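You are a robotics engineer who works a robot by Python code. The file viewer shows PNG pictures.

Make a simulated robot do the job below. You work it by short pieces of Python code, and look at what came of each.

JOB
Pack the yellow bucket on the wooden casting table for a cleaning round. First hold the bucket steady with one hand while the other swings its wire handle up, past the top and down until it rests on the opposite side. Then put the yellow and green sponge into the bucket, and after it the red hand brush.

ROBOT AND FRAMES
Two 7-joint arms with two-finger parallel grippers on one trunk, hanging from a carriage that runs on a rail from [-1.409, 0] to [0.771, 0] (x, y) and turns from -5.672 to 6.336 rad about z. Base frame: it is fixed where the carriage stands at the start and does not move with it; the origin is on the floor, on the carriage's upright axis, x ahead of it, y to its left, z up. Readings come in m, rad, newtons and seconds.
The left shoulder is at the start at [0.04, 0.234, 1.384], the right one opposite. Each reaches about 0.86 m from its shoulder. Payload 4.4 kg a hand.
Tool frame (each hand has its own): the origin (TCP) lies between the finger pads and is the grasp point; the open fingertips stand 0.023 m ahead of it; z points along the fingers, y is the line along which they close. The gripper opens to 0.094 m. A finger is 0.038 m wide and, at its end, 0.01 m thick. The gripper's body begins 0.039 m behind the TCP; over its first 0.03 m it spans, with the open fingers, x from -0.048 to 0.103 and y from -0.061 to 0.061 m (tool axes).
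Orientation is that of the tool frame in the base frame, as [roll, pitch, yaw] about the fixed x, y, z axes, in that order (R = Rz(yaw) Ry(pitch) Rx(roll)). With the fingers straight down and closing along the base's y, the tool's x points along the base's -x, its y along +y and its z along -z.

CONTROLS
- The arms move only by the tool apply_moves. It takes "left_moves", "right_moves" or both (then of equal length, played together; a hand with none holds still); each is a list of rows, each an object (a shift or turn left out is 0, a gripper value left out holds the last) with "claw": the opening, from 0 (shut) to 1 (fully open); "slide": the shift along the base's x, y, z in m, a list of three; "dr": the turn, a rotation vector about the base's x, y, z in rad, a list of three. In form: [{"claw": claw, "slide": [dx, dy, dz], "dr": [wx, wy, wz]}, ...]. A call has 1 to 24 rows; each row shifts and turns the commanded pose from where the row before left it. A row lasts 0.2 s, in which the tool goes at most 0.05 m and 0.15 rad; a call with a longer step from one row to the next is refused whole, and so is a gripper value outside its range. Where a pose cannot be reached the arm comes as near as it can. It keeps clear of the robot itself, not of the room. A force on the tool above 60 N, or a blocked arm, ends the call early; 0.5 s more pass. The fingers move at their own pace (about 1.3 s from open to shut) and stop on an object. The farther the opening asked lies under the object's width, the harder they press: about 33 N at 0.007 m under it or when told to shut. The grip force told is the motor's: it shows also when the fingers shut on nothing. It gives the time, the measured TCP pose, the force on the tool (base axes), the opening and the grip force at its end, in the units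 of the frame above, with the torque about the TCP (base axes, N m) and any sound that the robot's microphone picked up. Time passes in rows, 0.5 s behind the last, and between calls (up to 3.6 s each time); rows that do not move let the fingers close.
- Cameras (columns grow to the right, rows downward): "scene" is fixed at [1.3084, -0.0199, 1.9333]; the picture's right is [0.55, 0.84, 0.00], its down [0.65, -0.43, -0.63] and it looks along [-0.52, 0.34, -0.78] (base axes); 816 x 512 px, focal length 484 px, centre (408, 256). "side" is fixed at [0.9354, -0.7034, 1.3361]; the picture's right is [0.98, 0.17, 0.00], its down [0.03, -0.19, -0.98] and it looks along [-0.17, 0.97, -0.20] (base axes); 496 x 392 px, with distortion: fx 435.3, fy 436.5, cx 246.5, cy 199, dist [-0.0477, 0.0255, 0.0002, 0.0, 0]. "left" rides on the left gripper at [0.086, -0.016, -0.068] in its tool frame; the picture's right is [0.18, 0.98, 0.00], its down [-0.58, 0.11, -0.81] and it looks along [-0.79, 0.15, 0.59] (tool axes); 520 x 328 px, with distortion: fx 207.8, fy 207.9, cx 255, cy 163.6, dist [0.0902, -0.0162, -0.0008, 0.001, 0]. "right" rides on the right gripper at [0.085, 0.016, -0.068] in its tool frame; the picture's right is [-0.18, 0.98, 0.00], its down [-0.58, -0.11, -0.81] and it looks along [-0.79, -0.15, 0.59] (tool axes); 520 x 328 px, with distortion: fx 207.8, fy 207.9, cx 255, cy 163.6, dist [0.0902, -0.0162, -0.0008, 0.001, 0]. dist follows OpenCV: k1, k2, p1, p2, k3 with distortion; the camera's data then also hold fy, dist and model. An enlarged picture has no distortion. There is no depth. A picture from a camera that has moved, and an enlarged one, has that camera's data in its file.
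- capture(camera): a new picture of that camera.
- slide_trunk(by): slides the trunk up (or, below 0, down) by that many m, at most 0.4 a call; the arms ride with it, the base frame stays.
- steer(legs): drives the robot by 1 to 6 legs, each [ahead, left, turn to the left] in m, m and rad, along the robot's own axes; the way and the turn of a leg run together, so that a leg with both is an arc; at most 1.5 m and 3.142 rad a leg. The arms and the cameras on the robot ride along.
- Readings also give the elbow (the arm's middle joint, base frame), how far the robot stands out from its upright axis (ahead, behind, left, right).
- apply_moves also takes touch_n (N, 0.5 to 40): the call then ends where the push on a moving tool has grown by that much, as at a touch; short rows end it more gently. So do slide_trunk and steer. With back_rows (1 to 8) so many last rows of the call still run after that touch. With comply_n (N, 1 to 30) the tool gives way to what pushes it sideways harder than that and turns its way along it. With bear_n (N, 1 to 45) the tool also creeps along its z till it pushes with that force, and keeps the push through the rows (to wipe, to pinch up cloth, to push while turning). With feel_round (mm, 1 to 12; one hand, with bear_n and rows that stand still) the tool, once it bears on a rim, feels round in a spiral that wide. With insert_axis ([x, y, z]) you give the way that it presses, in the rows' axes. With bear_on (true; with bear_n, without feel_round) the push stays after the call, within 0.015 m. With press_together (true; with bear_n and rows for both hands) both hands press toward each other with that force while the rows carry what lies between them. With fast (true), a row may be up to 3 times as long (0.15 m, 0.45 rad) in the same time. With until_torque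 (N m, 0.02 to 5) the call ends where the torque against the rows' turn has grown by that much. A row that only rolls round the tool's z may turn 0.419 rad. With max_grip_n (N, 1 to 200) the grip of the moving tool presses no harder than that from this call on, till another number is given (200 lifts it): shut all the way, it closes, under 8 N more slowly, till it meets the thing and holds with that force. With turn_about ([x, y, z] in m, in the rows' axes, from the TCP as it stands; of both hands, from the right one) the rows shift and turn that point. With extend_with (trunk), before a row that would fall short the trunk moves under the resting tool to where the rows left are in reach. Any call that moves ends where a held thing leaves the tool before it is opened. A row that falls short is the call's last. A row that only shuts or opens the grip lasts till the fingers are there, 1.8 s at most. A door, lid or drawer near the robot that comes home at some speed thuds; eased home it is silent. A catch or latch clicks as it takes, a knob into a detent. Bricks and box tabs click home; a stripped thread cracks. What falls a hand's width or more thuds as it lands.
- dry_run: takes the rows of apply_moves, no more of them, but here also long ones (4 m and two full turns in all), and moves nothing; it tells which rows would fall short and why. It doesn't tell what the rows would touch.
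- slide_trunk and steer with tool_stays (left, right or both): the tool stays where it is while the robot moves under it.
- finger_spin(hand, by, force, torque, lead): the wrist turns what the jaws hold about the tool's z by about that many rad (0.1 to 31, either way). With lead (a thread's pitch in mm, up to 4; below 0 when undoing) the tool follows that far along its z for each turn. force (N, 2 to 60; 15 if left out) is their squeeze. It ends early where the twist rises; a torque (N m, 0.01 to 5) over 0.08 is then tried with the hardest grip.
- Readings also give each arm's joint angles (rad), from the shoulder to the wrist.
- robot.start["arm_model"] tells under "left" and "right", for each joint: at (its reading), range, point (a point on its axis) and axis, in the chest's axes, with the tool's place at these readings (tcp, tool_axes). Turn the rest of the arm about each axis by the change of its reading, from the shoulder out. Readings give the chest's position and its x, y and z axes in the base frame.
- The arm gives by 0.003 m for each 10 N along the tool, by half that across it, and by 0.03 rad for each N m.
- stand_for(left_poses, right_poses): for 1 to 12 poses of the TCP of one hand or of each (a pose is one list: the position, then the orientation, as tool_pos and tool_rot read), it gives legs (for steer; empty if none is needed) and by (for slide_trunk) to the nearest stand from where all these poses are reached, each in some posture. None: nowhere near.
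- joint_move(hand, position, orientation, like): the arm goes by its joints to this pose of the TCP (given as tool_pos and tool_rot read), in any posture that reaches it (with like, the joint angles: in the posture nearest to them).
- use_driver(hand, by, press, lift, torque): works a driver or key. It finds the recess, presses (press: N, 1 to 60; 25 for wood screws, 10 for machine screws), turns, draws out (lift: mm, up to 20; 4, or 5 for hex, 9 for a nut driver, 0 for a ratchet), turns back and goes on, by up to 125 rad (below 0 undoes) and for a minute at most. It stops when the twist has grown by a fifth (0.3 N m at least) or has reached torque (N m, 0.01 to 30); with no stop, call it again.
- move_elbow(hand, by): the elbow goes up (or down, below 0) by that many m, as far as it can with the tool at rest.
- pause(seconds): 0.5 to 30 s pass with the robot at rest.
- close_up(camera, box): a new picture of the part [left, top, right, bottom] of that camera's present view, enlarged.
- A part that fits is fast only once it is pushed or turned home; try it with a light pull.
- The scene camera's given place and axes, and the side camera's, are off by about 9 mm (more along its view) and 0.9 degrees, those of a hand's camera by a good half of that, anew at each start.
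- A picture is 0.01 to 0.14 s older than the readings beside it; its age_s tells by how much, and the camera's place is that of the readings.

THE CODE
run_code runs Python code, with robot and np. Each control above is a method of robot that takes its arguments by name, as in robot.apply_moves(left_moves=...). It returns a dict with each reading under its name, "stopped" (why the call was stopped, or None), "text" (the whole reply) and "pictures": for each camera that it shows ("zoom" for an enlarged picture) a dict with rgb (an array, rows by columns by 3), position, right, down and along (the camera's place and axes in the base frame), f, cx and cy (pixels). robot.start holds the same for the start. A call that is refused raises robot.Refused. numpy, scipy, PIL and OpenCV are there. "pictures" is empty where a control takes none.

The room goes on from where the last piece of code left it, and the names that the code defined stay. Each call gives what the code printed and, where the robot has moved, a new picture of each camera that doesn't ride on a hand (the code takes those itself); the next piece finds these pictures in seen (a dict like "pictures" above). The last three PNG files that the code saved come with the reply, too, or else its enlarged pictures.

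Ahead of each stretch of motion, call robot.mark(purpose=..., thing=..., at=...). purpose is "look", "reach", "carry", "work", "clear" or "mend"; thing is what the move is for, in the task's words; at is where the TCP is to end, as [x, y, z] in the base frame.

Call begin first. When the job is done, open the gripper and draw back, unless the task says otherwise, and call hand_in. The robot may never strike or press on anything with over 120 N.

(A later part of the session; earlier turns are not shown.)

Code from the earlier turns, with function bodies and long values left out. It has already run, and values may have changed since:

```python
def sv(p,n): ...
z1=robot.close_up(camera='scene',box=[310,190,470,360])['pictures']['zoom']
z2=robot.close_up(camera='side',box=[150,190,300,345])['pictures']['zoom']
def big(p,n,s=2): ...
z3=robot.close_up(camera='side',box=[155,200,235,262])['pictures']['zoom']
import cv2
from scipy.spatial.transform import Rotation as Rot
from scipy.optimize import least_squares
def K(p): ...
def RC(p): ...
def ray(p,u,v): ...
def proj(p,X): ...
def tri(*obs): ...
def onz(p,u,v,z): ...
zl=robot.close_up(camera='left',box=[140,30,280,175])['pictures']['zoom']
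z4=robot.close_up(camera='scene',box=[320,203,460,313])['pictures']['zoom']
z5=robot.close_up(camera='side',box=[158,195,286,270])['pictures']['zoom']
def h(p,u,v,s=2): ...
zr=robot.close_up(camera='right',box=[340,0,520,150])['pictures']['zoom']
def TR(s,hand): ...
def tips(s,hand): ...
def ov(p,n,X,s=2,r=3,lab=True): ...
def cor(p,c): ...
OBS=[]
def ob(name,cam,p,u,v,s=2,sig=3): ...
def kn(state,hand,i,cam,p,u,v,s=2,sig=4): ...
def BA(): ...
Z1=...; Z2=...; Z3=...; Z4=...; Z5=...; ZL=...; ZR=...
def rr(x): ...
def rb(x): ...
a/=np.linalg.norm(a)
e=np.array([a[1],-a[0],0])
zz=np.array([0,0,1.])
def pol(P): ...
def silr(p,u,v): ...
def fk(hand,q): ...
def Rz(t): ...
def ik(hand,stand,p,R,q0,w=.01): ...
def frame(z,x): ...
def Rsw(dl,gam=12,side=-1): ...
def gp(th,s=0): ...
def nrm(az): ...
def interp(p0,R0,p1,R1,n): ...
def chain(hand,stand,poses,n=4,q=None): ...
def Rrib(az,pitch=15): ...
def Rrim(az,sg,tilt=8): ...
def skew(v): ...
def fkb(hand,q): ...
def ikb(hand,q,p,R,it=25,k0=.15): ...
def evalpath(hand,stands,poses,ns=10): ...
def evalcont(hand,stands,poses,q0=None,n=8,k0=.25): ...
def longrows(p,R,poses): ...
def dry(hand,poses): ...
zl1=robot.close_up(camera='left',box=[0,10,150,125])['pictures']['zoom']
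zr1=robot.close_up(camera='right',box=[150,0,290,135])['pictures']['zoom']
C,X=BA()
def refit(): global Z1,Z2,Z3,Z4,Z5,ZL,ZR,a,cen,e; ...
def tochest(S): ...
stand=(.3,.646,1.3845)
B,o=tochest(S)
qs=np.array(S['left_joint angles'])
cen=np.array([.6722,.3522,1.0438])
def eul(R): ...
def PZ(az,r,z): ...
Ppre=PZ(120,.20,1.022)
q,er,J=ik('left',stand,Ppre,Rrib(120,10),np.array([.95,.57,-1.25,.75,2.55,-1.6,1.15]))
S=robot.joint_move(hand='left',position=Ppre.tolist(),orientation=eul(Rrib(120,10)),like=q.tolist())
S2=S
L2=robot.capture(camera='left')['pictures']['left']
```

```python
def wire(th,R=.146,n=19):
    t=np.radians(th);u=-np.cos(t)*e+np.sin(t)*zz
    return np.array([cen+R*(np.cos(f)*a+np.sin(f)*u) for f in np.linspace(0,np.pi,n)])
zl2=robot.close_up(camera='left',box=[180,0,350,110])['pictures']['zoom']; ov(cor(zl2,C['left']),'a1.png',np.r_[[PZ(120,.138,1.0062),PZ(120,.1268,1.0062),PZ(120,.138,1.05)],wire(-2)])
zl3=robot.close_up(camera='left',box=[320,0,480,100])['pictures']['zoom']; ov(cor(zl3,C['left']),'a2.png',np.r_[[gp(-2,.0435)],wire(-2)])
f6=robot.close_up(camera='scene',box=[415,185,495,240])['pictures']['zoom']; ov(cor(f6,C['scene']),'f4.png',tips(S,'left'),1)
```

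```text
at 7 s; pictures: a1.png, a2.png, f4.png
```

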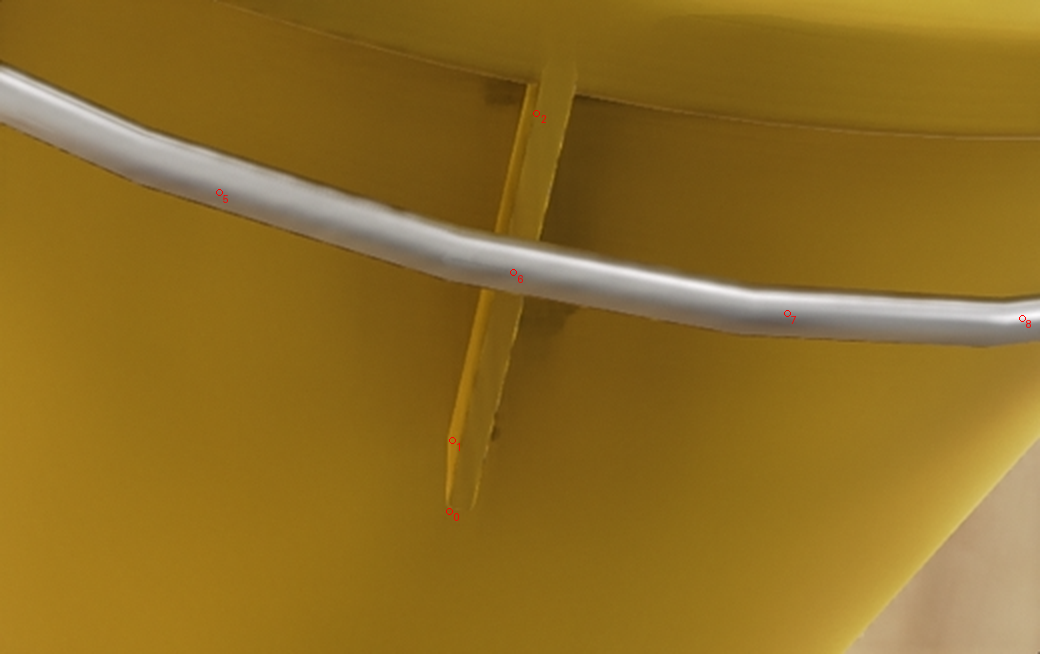

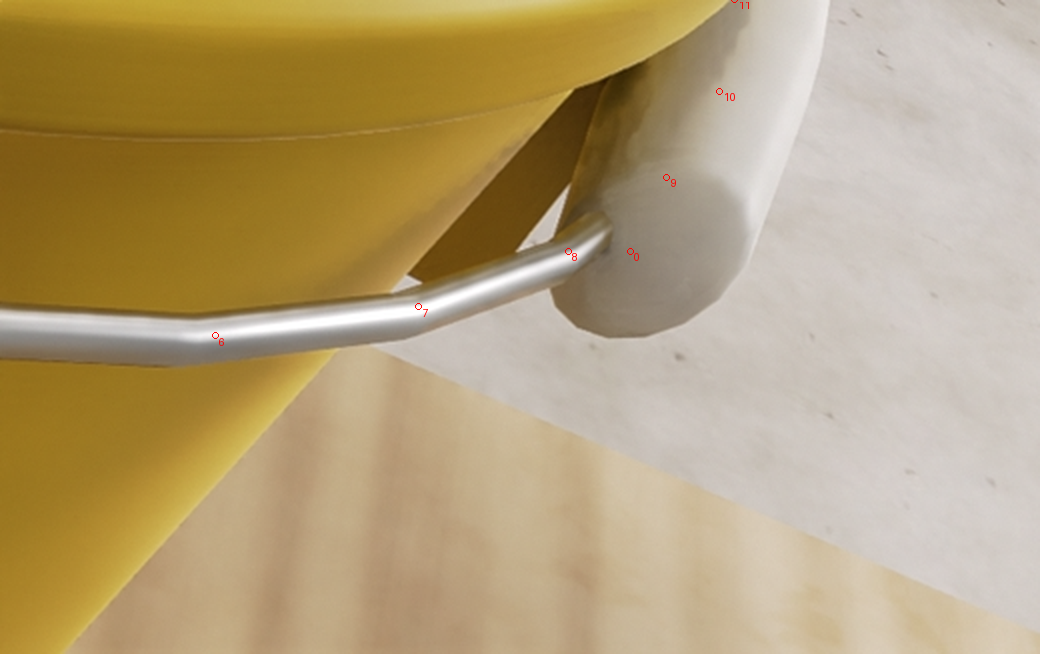

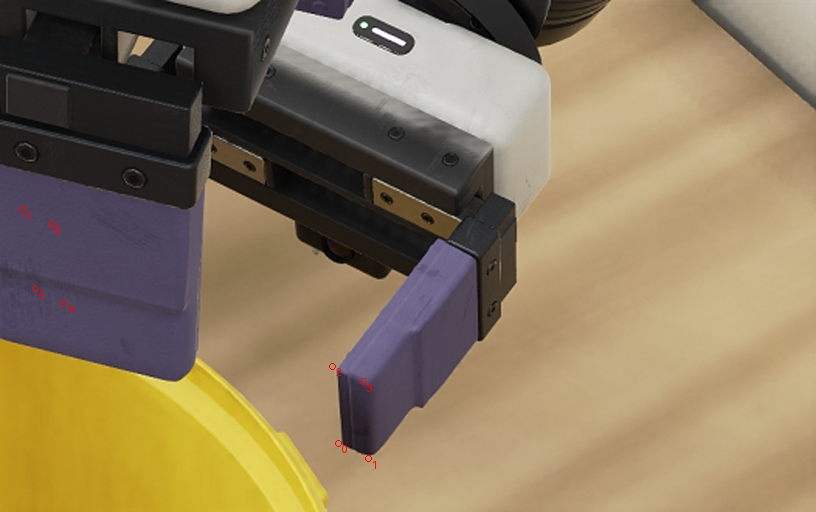

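```python
import io,contextlib
from scipy.interpolate import CubicSpline,PchipInterpolator
from scipy.spatial.transform import Slerp
ob('ribB','left',zl2,460,508,2,4);ob('gF','left',zl3,650,255,2,5);ob('gF','left',zl,584,229);ob('gN','left',zl,387,175);ob('gN','side',z3,115,352)
kn(S2,'left',2,'scene',f6,338,371,1,2.5);kn(S2,'left',0,'scene',f6,342,446,1,2.5)
with contextlib.redirect_stdout(io.StringIO()): C,X=BA()
for n in ['A','B','C','piv','pivF','rib1','ribB','ribS','gF','gN']:print(n,pol(X[n]))
refit()
def scoop(th,dl,hh,m,sc=-.037,gam=45):
    t=np.radians(dl);d=np.cos(t)*e-np.sin(t)*zz;n=np.sin(t)*e+np.cos(t)*zz;R=Rsw(dl,gam)
    return gp(th,sc)+hh*d+m*n-R@np.array([.019,0,.023]),R
def box(x,y,z,n=7):return np.array(np.meshgrid(np.linspace(*x,n),np.linspace(*y,n),np.linspace(*z,n))).reshape(3,-1).T
def handpts(w,hand='right'):
    cy=.016 if hand=='right' else -.016
    return dict(fm=np.r_[box((-.019,.019),(-w/2-.01,-w/2),(0,.023),9),box((-.021,.021),(-w/2-.015,-w/2),(-.05,0),9)],fp=np.r_[box((-.019,.019),(w/2,w/2+.01),(0,.023),9),box((-.021,.021),(w/2,w/2+.015),(-.05,0),9)],
      body=np.r_[box((-.028,.028),(-.05,.05),(-.1,-.039),11),box((-.048,-.028),(-.018,.018),(-.09,-.039))],cam=box((.03,.103),(cy-.022,cy+.022),(-.09,-.045),9))
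def bdist(P):
    r=np.linalg.norm((P-cen)[:,:2],axis=1);z=P[:,2];az=np.degrees(np.arctan2((P-cen)@a,(P-cen)@e))
    r=r-.008*np.exp(-(az/13)**2)*np.clip((z-1.02)/.035,0,1)
    prof=np.array([(0,.802),(.103,.802),(.13,1.048),(.138,1.053),(.1355,1.0636)]);Q=np.c_[r,z];D=[]
    for p,q in zip(prof,prof[1:]):
        t=np.clip((Q-p)@(q-p)/((q-p)@(q-p)),0,1);D.append(np.linalg.norm(Q-p-t[:,None]*(q-p),axis=1))
    return np.min(D,0)-.001
def clr(p,R,w,hand='right'):return {k:round(1000*bdist(v@R.T+p).min(),1) for k,v in handpts(w,hand).items()}
def path(p,R,wps,n=None,vs=.04,vr=.13):
    P=np.array([p]+[w[0] for w in wps]);Rs=Rot.from_matrix([R]+[w[1] for w in wps])
    L=np.maximum(np.linalg.norm(np.diff(P,axis=0),axis=1)/vs,(Rs[1:]*Rs[:-1].inv()).magnitude()/vr)+1e-6;T=np.r_[0,np.cumsum(L)]
    n=n or int(np.ceil(T[-1]))+3
    v=np.minimum(1,np.minimum((np.arange(n)+1)/2.5,(n-np.arange(n))/3));u=np.minimum(np.cumsum(v)/v.sum()*T[-1],T[-1])
    return list(zip(PchipInterpolator(T,P)(u),Slerp(T,Rs)(u).as_matrix()))
def mkrows(p,R,poses,claw=None):
    rows=longrows(p,R,poses)
    if claw is not None:
        for r,c in zip(rows,np.broadcast_to(claw,len(rows))): r['claw']=float(np.clip(c/.094,0,1))
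    return rows
def mx(rows):return len(rows),round(max(np.linalg.norm(r['slide']) for r in rows),3),round(max(np.linalg.norm(r['dr']) for r in rows),3)
w=.06
for th,dl,hh,m in [(-2,45,-.02,.015),(-2,45,.012,.015),(-2,45,.012,.0205),(6,47,.012,.0205),(12,49,.012,.0205),(18,51,.012,.0205),(25,53,.012,0),(162,129,.012,-.0205),(168,131,.012,-.0205),(174,133,.012,-.0205),(182,135,.012,-.0205),(182,135,.012,-.015)]:
    print(th,dl,hh,m,clr(*scoop(th,dl,hh,m),w if m else .019))
pre=scoop(-2,45,-.02,.015)
pr=path(*TR(S,'right'),[(pre[0]+np.array([.02,-.005,.075]),Rsw(52,38)),pre]);print(pre[0],mx(mkrows(*TR(S,'right'),pr)),[min(clr(*q,.094).values()) for q in pr])
dry('right',pr[1::2]+[pre]+[scoop(t,d,.012,m) for t,d,m in [(-2,45,.015),(20,51,.02),(60,70,0),(100,95,0),(140,120,0),(162,129,-.02),(184,135,-.015)]])
```

```text
A [   0.1349 -179.5128   -0.1349   -0.0011    1.0538]
B [  0.1345 120.5649  -0.0684   0.1158   1.054 ]
C [ 0.1333 60.2863  0.0661  0.1157  1.054 ]
piv [  0.1435 -89.6696   0.0008  -0.1435   1.0443]
pivF [ 0.1414 95.9285 -0.0146  0.1407  1.0589]
rib1 [  0.138  -59.7129   0.0696  -0.1192   1.0063]
ribB [  0.1367 120.4879  -0.0694   0.1178   1.0061]
ribS [0.1377 0.1151 0.1377 0.0003 1.0065]
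gF [  0.1512 163.9817  -0.1453   0.0417   1.0387]
gN [   0.1508 -162.9478   -0.1442   -0.0442    1.038 ]
rim [0.671  0.3518 1.0648 0.1356]
bot [0.6719 0.3519 0.8008 0.1034]
mid piv [0.6652 0.3519 1.0516] [0.0311 0.2829 0.0147] mid rib [0.6722 0.3515 1.0062] [-0.0985  0.2565 -0.0002]
-2 45 -0.02 0.015 {'fm': np.float64(20.7), 'fp': np.float64(34.3), 'body': np.float64(60.1), 'cam': np.float64(57.7)}
-2 45 0.012 0.015 {'fm': np.float64(12.2), 'fp': np.float64(21.6), 'body': np.float64(30.8), 'cam': np.float64(36.7)}
-2 45 0.012 0.0205 {'fm': np.float64(17.2), 'fp': np.float64(17.5), 'body': np.float64(30.7), 'cam': np.float64(34.6)}
6 47 0.012 0.0205 {'fm': np.float64(34.1), 'fp': np.float64(10.6), 'body': np.float64(42.4), 'cam': np.float64(38.3)}
12 49 0.012 0.0205 {'fm': np.float64(47.0), 'fp': np.float64(6.0), 'body': np.float64(50.6), 'cam': np.float64(41.7)}
18 51 0.012 0.0205 {'fm': np.float64(59.9), 'fp': np.float64(9.4), 'body': np.float64(58.5), 'cam': np.float64(45.7)}
25 53 0.012 0 {'fm': np.float64(38.7), 'fp': np.float64(19.7), 'body': np.float64(67.2), 'cam': np.float64(52.1)}
162 129 0.012 -0.0205 {'fm': np.float64(8.0), 'fp': np.float64(60.1), 'body': np.float64(58.4), 'cam': np.float64(45.5)}
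168 131 0.012 -0.0205 {'fm': np.float64(4.0), 'fp': np.float64(47.2), 'body': np.float64(50.5), 'cam': np.float64(40.4)}
174 133 0.012 -0.0205 {'fm': np.float64(7.8), 'fp': np.float64(34.1), 'body': np.float64(42.4), 'cam': np.float64(34.8)}
182 135 0.012 -0.0205 {'fm': np.float64(17.3), 'fp': np.float64(17.2), 'body': np.float64(30.7), 'cam': np.float64(26.6)}
182 135 0.012 -0.015 {'fm': np.float64(21.6), 'fp': np.float64(12.2), 'body': np.float64(30.8), 'cam': np.float64(27.1)}
[0.5005 0.3402 1.0846] (16, np.float64(0.033), np.float64(0.111)) [np.float64(257.8), np.float64(255.7), np.float64(252.1), np.float64(247.6), np.float64(226.5), np.float64(201.8), np.float64(176.9), np.float64(152.2), np.float64(128.1), np.float64(105.0), np.float64(83.7), np.float64(65.6), np.float64(51.2), np.float64(42.5), np.float64(44.5), np.float64(36.0)]
right every row is in reach
at 7 s; pictures: scene, side
```

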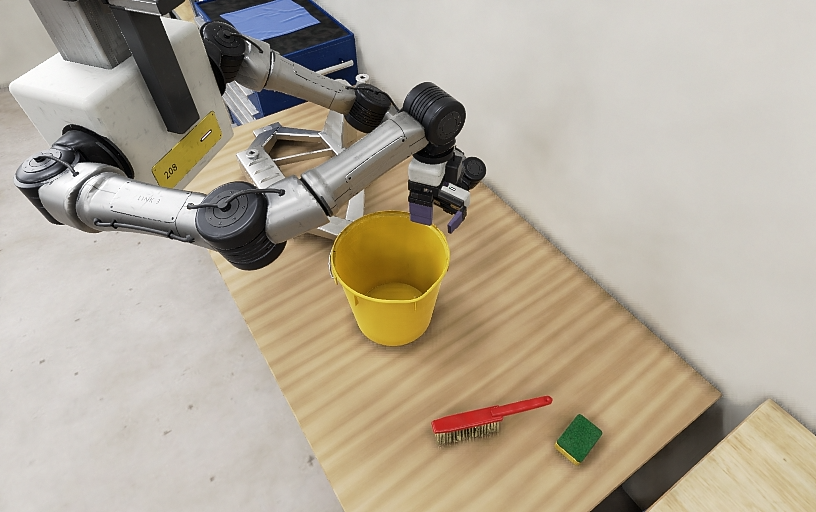

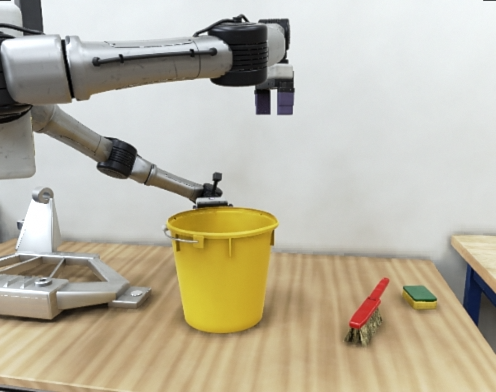

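```python
cen=np.array([.6717,.3517,1.044]);RG=.144
AZ=pol(X['ribB'])[1];print(pol(X['ribB']))
def show(S,hands=('left','right')):
    print('t',S['time_s'],'stopped',S['stopped'],'chest',S['chest position'])
    for hd in hands:print(hd,*[(k,S.get(hd+'_'+k)) for k in ('tool_pos','wrist_force','wrist_torque','width','grip_force','joint angles','elbow')])
    for l in S['text'].split('\n'):
        if not l.startswith(('time_s','left_tool','right_tool','left_w','right_w','left_grip','right_grip','left_joint','right_joint','left_elbow','right_elbow','trunk travel','robot x','stands out','chest')):print('>>',l)
pre=scoop(-2,45,-.02,.015)
pr=path(*TR(S,'right'),[(pre[0]+np.array([.02,-.005,.075]),Rsw(52,38)),pre])
pl=path(*TR(S,'left'),[(PZ(AZ,.18,1.0155),Rrib(AZ,10)),(PZ(AZ,.161,1.015),Rrib(AZ,10))],n=len(pr))
robot.mark(purpose='reach',thing='yellow bucket and its wire handle',at=pre[0].tolist())
S=robot.apply_moves(right_moves=mkrows(*TR(S,'right'),pr,.06),left_moves=mkrows(*TR(S,'left'),pl,.018));show(S)
S3=S
L3=robot.capture(camera='left')['pictures']['left'];ov(cor(L3,C['left']),'l.png',[X['ribB'],PZ(AZ,.1288,1.030)])
R3=robot.capture(camera='right')['pictures']['right'];ov(cor(R3,C['right']),'r.png',[gp(-2,-.0435),gp(-2,.0435)])
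```

```text
[  0.137  120.2175  -0.0689   0.1184   1.0061]
t 10.7 stopped None chest [0.3001, 0.0008, 1.385]
left ('tool_pos', [0.6131, 0.502, 1.0149]) ('wrist_force', [0.2, 0.1, -1.0]) ('wrist_torque', [-0.01, -0.01, -0.01]) ('width', 0.0177) ('grip_force', 0.0) ('joint angles', [0.84, 0.545, -1.082, 0.829, 2.456, -1.56, 1.203]) ('elbow', [0.2949, 0.5034, 1.1748])
right ('tool_pos', [0.4974, 0.3406, 1.0841]) ('wrist_force', [1.2, 0.5, 0.3]) ('wrist_torque', [-0.01, -0.02, 0.0]) ('width', 0.0601) ('grip_force', 0.1) ('joint angles', [1.51, -0.333, -2.204, 1.878, -2.658, 1.716, -1.742]) ('elbow', [0.6576, 0.1582, 1.3475])
>> left joints allow a turn about the tool's z of: [4.363, -1.92]
>> right joints allow a turn about the tool's z of: [4.887, -1.396]
at 11 s; pictures: scene, side, l.png, r.png
```

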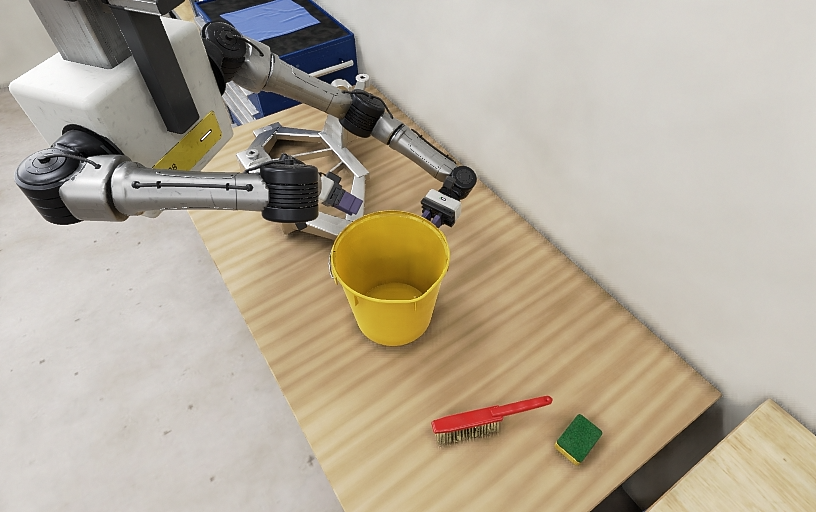

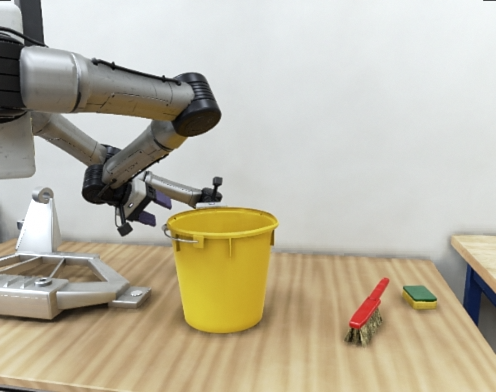

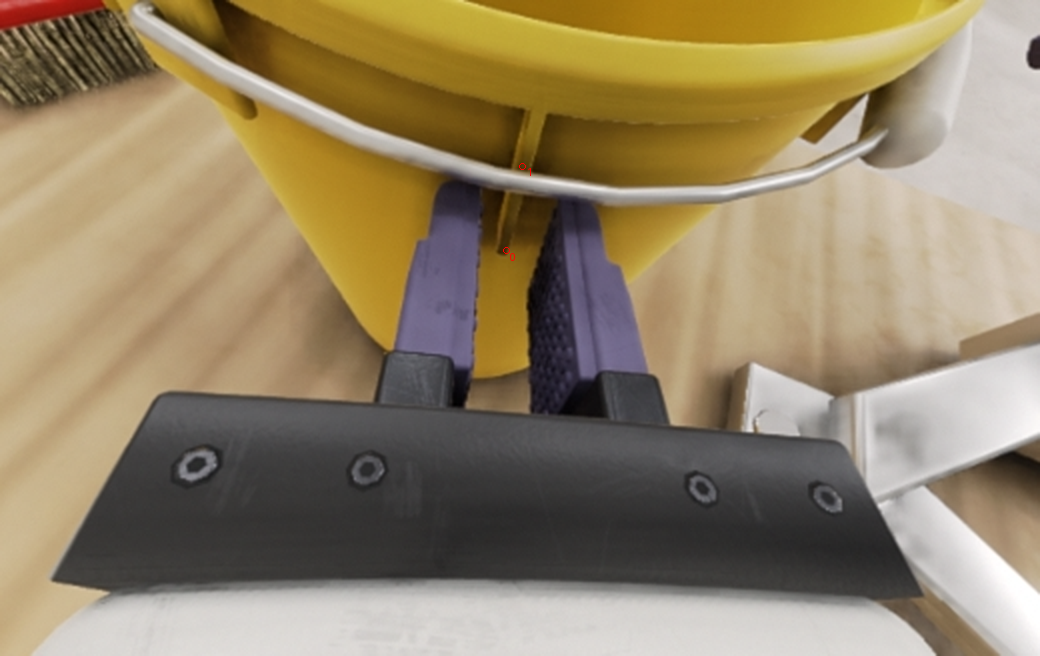

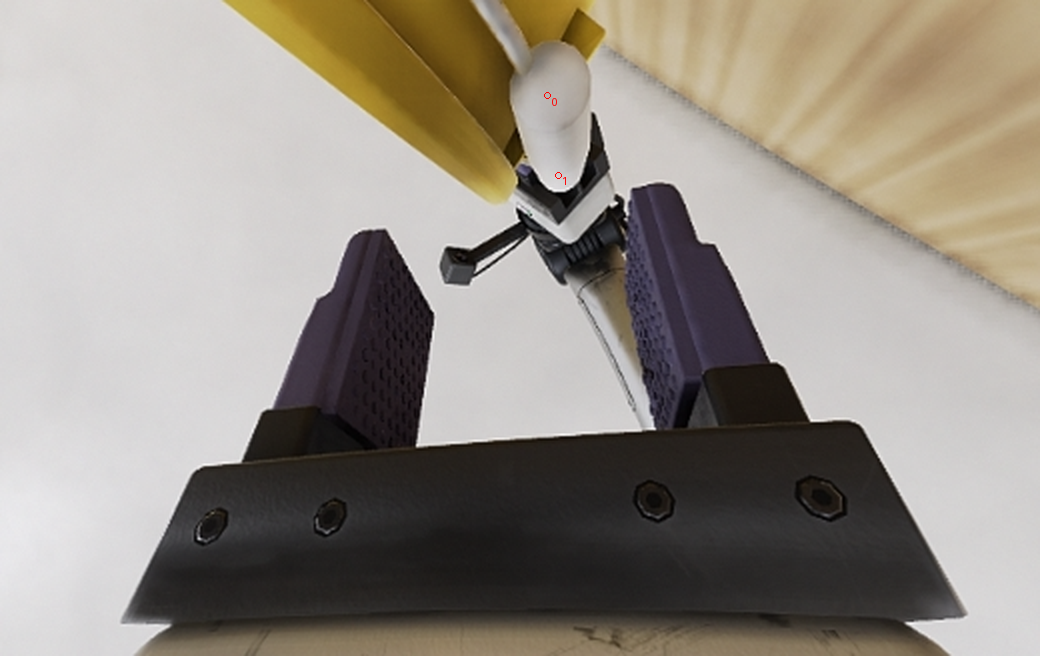

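```python
def gray(p):
    g=np.asarray(p['rgb']).astype(np.float32);return g
def shift(p,q,bx,m=45):
    l,t,r,b=bx;A=gray(p)[t:b,l:r];G=gray(q);l0,t0=max(0,l-m),max(0,t-m);s=cv2.matchTemplate(G[t0:b+m,l0:r+m],A,cv2.TM_CCOEFF_NORMED)
    y,x=np.unravel_index(s.argmax(),s.shape);sub=lambda u,v,w:.5*(u-w)/(u-2*v+w)
    try: return np.array([x+sub(*s[y,x-1:x+2])+l0-l,y+sub(*s[y-1:y+2,x])+t0-t]),round(float(s.max()),2)
    except Exception: return np.array([np.nan]*2),0
def bmove():
    n4=robot.close_up(camera='scene',box=[320,203,460,313])['pictures']['zoom'];n5=robot.close_up(camera='side',box=[158,195,286,270])['pictures']['zoom']
    for nm,u4,u5 in [('rib1',(248,465),(280,262)),('ribS',(524,470),(447,205))]:
        s4,c4=shift(z4,n4,(u4[0]-40,u4[1]-45,u4[0]+40,u4[1]+25));s5,c5=shift(z5,n5,(u5[0]-25,u5[1]-55,u5[0]+25,u5[1]+45))
        if np.isnan(s4).any() or np.isnan(s5).any():print(nm,'lost',s4,s5);continue
        print(nm,'moved mm',1000*(tri((Z4,*(u4+s4)),(Z5,*(u5+s5)))[0]-tri((Z4,*u4),(Z5,*u5))[0]),c4,c5)
    return n4,n5
p,R=TR(S,'left');o,r=ray(*h(cor(L3,C['left']),503,253));P=o+r*((X['ribB']-o)@r);print('rib in tool',R.T@(P-p))
rows=[dict(slide=(-.001*nrm(AZ)+(R[:,1]*-.0002 if k<4 else 0)).tolist()) for k in range(9)]
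robot.mark(purpose='reach',thing='yellow bucket',at=PZ(AZ,.154,1.015).tolist())
S=robot.apply_moves(left_moves=rows,touch_n=1.3);show(S,['left']);print(pol(np.array(S['left_tool_pos'])))
n4,n5=bmove()
zq=robot.close_up(camera='left',box=[180,50,340,160])['pictures']['zoom'];big(zq,'l.png')
```

```text
rib in tool [-0.005  -0.0021  0.0251]
t 12.2 stopped stopped in row 5 (left hand): the force on the tool changed by as much as was asked; the commanded pose now lies on the row's line, as far along as the tool got chest [0.3002, 0.0009, 1.3849]
left ('tool_pos', [0.6145, 0.5, 1.0137]) ('wrist_force', [0.3, 0.2, -0.5]) ('wrist_torque', [0.01, 0.0, 0.01]) ('width', 0.0177) ('grip_force', 0.1) ('joint angles', [0.84, 0.541, -1.08, 0.831, 2.454, -1.557, 1.206]) ('elbow', [0.296, 0.5025, 1.1754])
>> left joints allow a turn about the tool's z of: [4.363, -1.92]
>> stopped in row 5 (left hand): the force on the tool changed by as much as was asked; the commanded pose now lies on the row's line, as far along as the tool got
[  0.1589 120.466   -0.0806   0.137    1.0137]
rib1 moved mm [ 0.4241 -1.5765  0.0213] 0.95 0.98
ribS moved mm [ 0.5591 -1.9836 -0.1614] 0.78 0.99
at 12 s; pictures: scene, side, l.png
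```

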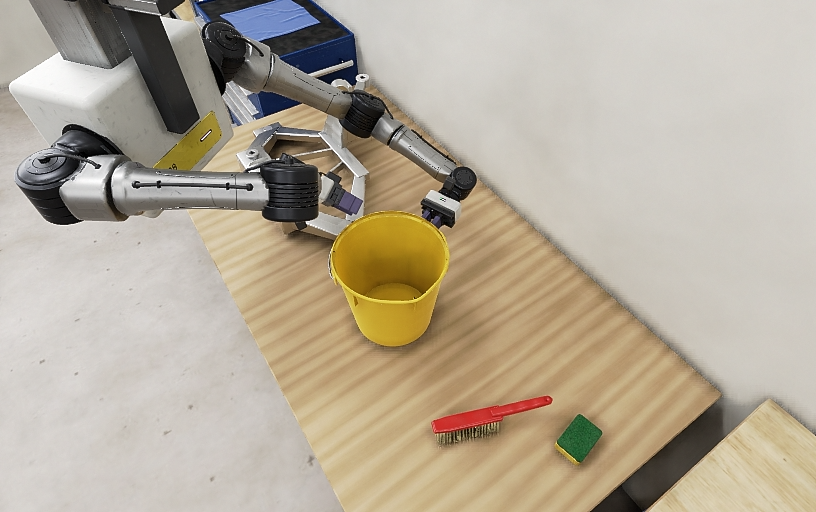

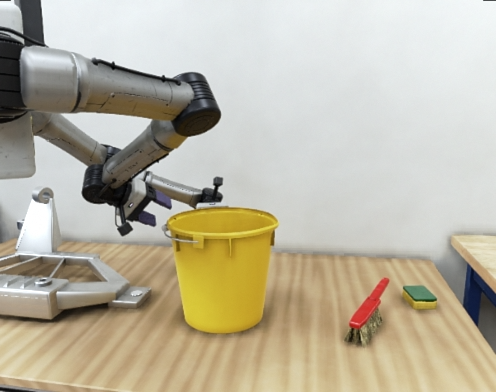

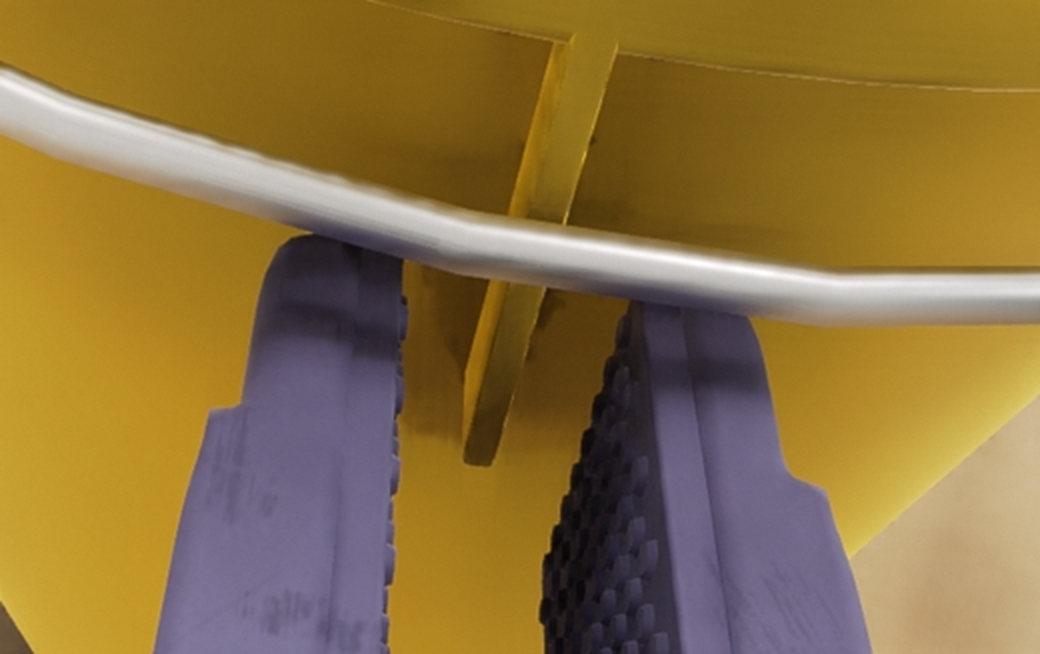

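```python
p,R=TR(S,'left')
robot.mark(purpose='work',thing='yellow bucket',at=(p-.0015*nrm(AZ)).tolist())
rows=[dict(slide=(-.0005*nrm(AZ)-.0004*R[:,1]).tolist(),claw=0.) for k in range(3)]+[dict(claw=0.)]*4
S=robot.apply_moves(left_moves=rows,max_grip_n=15);show(S,['left']);print(pol(np.array(S['left_tool_pos'])))
n4,n5=bmove()
zq=robot.close_up(camera='left',box=[180,50,340,160])['pictures']['zoom'];big(zq,'l.png')
```

```text
t 14.7 stopped None chest [0.3003, 0.001, 1.385]
left ('tool_pos', [0.6161, 0.4985, 1.0155]) ('wrist_force', [0.6, 1.4, 1.4]) ('wrist_torque', [-0.01, 0.01, 0.0]) ('width', 0.0) ('grip_force', 25.8) ('joint angles', [0.84, 0.539, -1.08, 0.833, 2.452, -1.555, 1.208]) ('elbow', [0.296, 0.5027, 1.1728])
>> left_mean force: [-0.1, 0.96, 0.47]
>> right_mean force: [-0.22, 0.13, 0.02]
>> left joints allow a turn about the tool's z of: [4.363, -1.92]
[  0.157  120.1182  -0.0788   0.1358   1.0155]
rib1 moved mm [ 0.8265 -2.5896 -0.3496] 0.93 0.95
ribS moved mm [ 1.5379 -3.9343  0.0906] 0.81 0.99
at 15 s; pictures: scene, side, l.png
```

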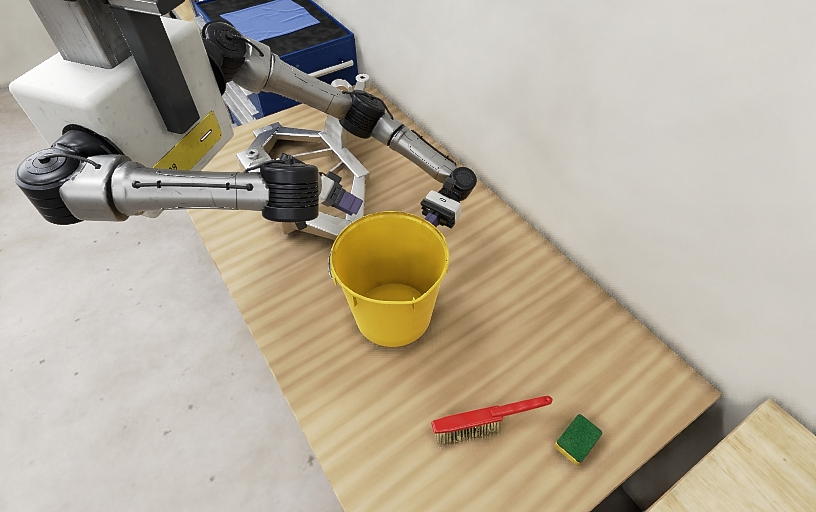

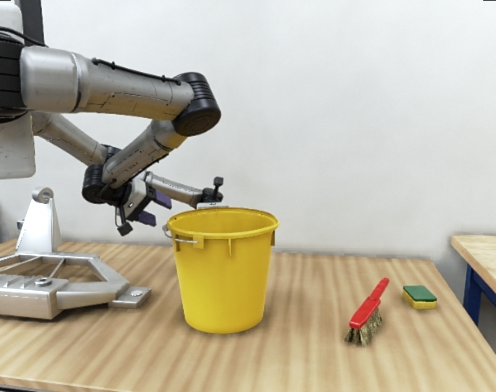

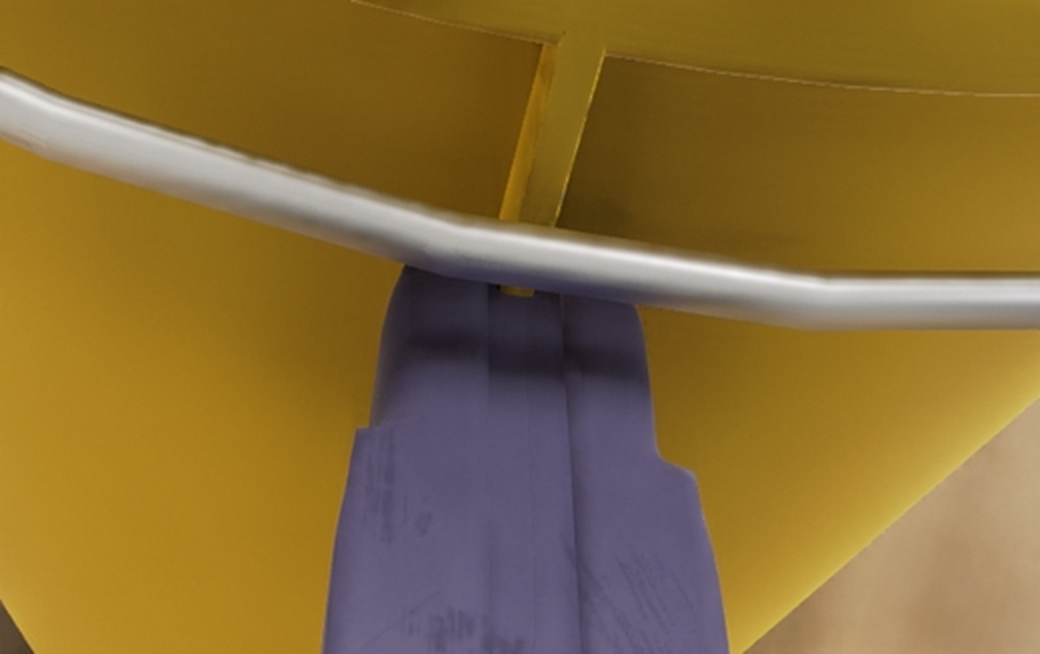

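```python
cen0=cen.copy();a0=a.copy();e0=e.copy()
cen=cen0+[.0012,-.0028,0];a=Rz(-.007)@a0;e=Rz(-.007)@e0
def gripring(th):
    t=np.radians(np.arange(0,360,30));return np.array([gp(th,s)+.0095*(np.cos(k)*e+np.sin(k)*zz) for s in(-.0435,.0435) for k in t])
def rimpts():return np.array([PZ(k,r,z) for k in range(0,360,5) for r,z in((.139,1.054),(.136,1.0646))])
zq=robot.close_up(camera='right',box=[170,0,370,130])['pictures']['zoom'];ov(cor(zq,C['right']),'r.png',np.r_[gripring(-2),rimpts(),tips(S,'right')],lab=False)
zs=robot.close_up(camera='side',box=[125,185,215,255])['pictures']['zoom'];ov(cor(zs,C['side']),'s.png',np.r_[gripring(-2),rimpts(),tips(S,'right')],lab=False)
```

```text
at 15 s; pictures: r.png, s.png
```

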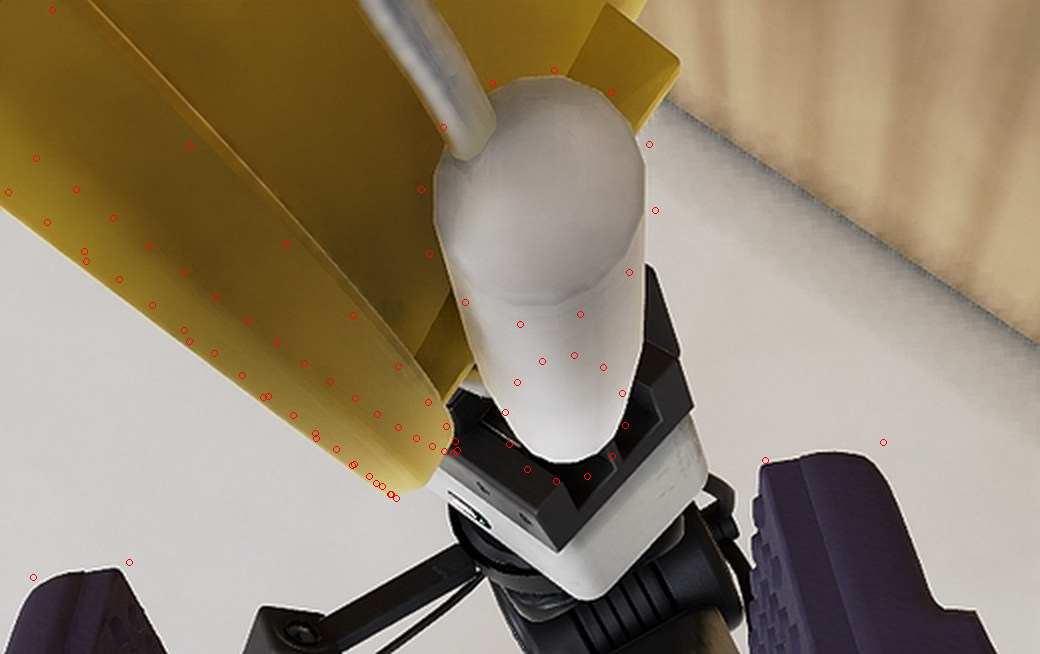

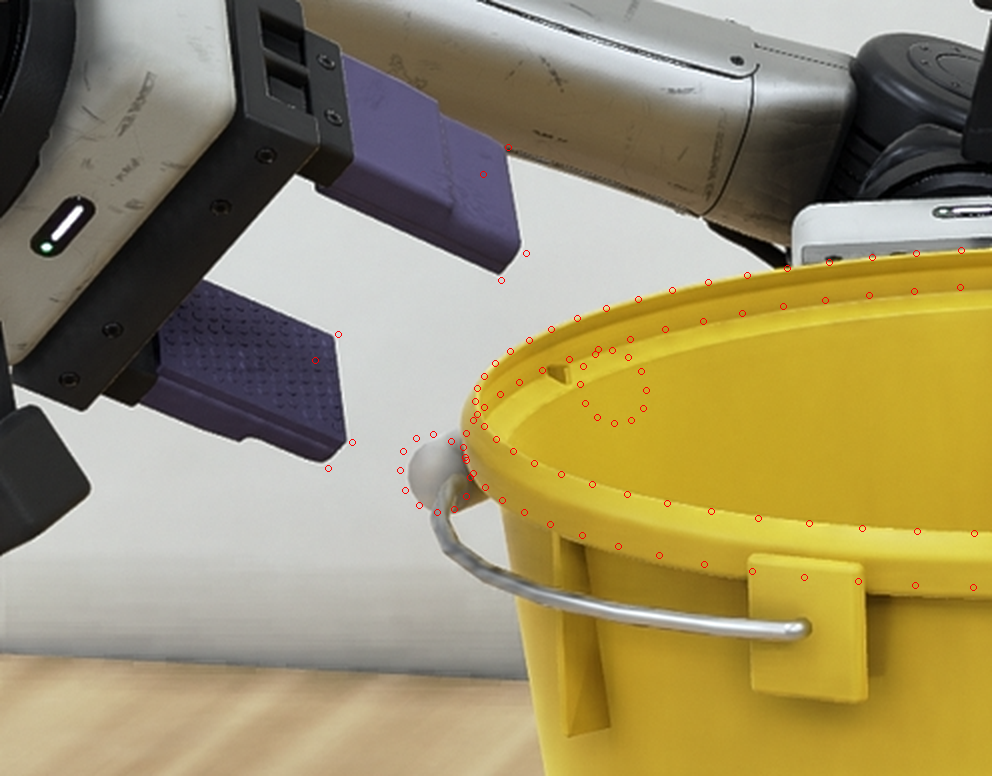

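```python
RG=.1432
seq=[(-2,45,-.012,.015),(-2,45,.0,.015),(-2,45,.010,.015),(-2,45,.014,.017),(-1,45,.014,.021),(2,46,.0135,.021),(6,47,.013,.021),(11,48.5,.0125,.021),(16,50,.0125,.021),(21,52,.014,.021),(25,53.5,.016,.021)]
pr=[scoop(*q,sc=-.035) for q in seq];print([min(clr(*q,.06).values()) for q in pr])
rr_=mkrows(*TR(S,'right'),pr,.06);lr=[dict(slide=(-nrm(AZ)*(.00015 if k>=3 else 0)).tolist()) for k in range(len(pr))]
robot.mark(purpose='work',thing='wire handle',at=pr[-1][0].tolist())
S=robot.apply_moves(right_moves=rr_,left_moves=lr);show(S)
n4,n5=bmove()
zq=robot.capture(camera='right')['pictures']['right'];ov(cor(zq,C['right']),'r.png',np.r_[gripring(25)],lab=False,r=1)
zs=robot.close_up(camera='side',box=[125,165,235,255])['pictures']['zoom'];ov(cor(zs,C['side']),'s.png',np.r_[gripring(25),rimpts(),wire(25)],lab=False)
```

```text
[np.float64(18.0), np.float64(15.8), np.float64(13.1), np.float64(13.9), np.float64(15.4), np.float64(15.1), np.float64(9.6), np.float64(4.9), np.float64(6.1), np.float64(11.6), np.float64(16.3)]
t 17.2 stopped None chest [0.3009, 0.0002, 1.3819]
left ('tool_pos', [0.6178, 0.4968, 1.0145]) ('wrist_force', [0.5, -0.7, 0.2]) ('wrist_torque', [0.03, -0.01, 0.03]) ('width', 0.0) ('grip_force', 25.9) ('joint angles', [0.84, 0.543, -1.08, 0.846, 2.452, -1.548, 1.216]) ('elbow', [0.299, 0.5026, 1.1693])
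right ('tool_pos', [0.5473, 0.3324, 1.1287]) ('wrist_force', [0.0, -1.0, -0.7]) ('wrist_torque', [0.03, 0.04, 0.03]) ('width', 0.0601) ('grip_force', 0.4) ('joint angles', [1.628, -0.136, -2.11, 2.03, -2.632, 1.58, -1.733]) ('elbow', [0.7205, 0.1196, 1.3857])
>> left joints allow a turn about the tool's z of: [4.363, -1.92]
>> right joints allow a turn about the tool's z of: [5.061, -1.571]
rib1 moved mm [ 8.2137 -3.2654 -0.1604] 0.95 0.98
ribS lost [nan nan] [12.7108  2.2523]
at 17 s; pictures: scene, side, r.png, s.png
```

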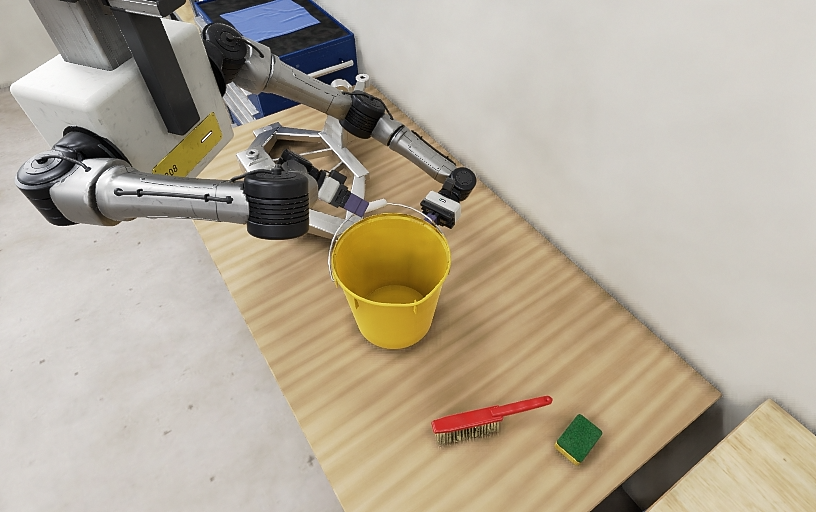

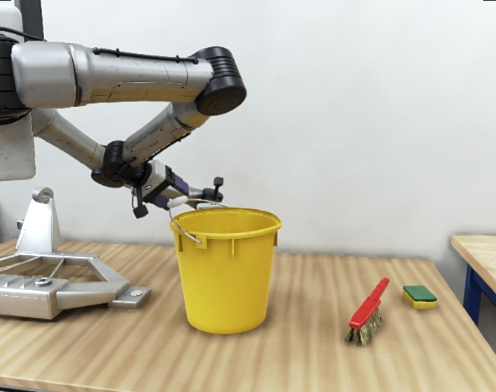

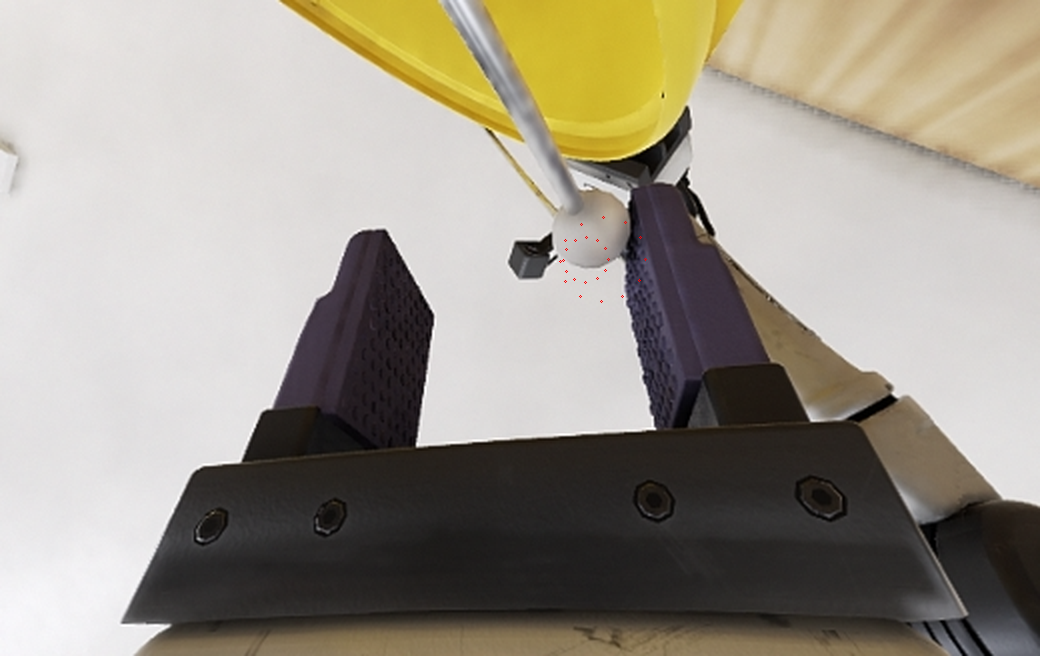

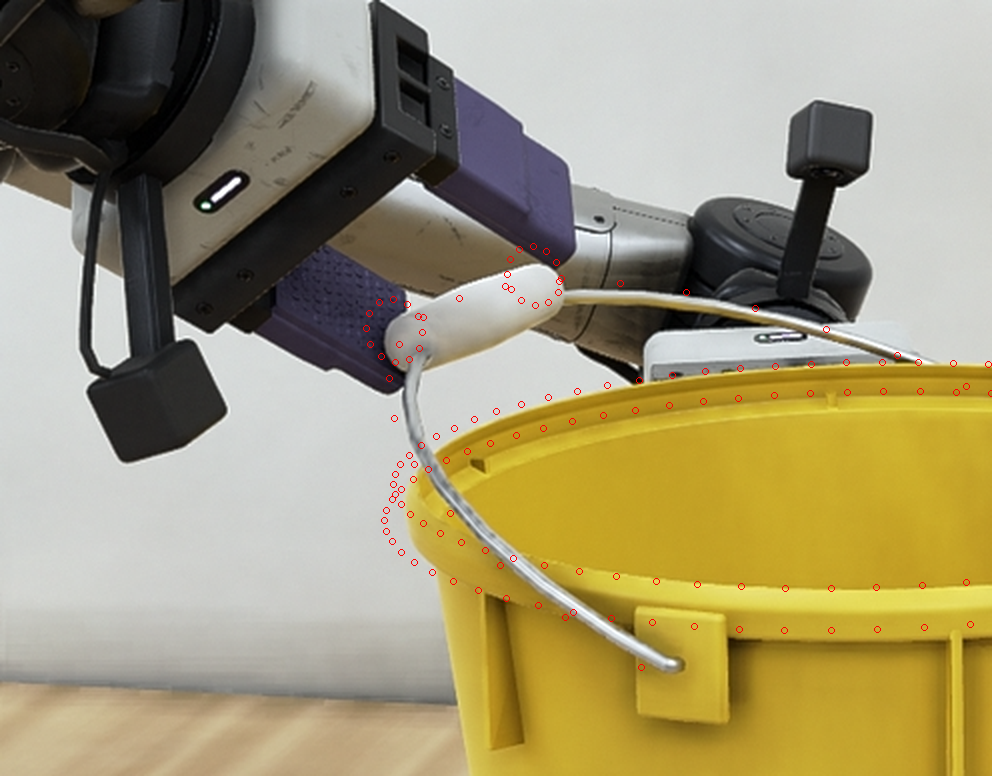

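```python
def feats():return np.array([cen-.1437*a,cen+.1437*a]+[PZ(k,.1378,1.0063) for k in (-120,-60,0,120,180)]+[PZ(k,.134,1.054) for k in (180,120,60)])
zq=robot.close_up(camera='left',box=[180,50,340,160])['pictures']['zoom']
ov(cor(n4,C['scene']),'a1.png',feats());ov(cor(n5,C['side']),'a2.png',feats());ov(cor(zq,C['left']),'l.png',feats())
```

```text
at 17 s; pictures: a1.png, a2.png, l.png
```

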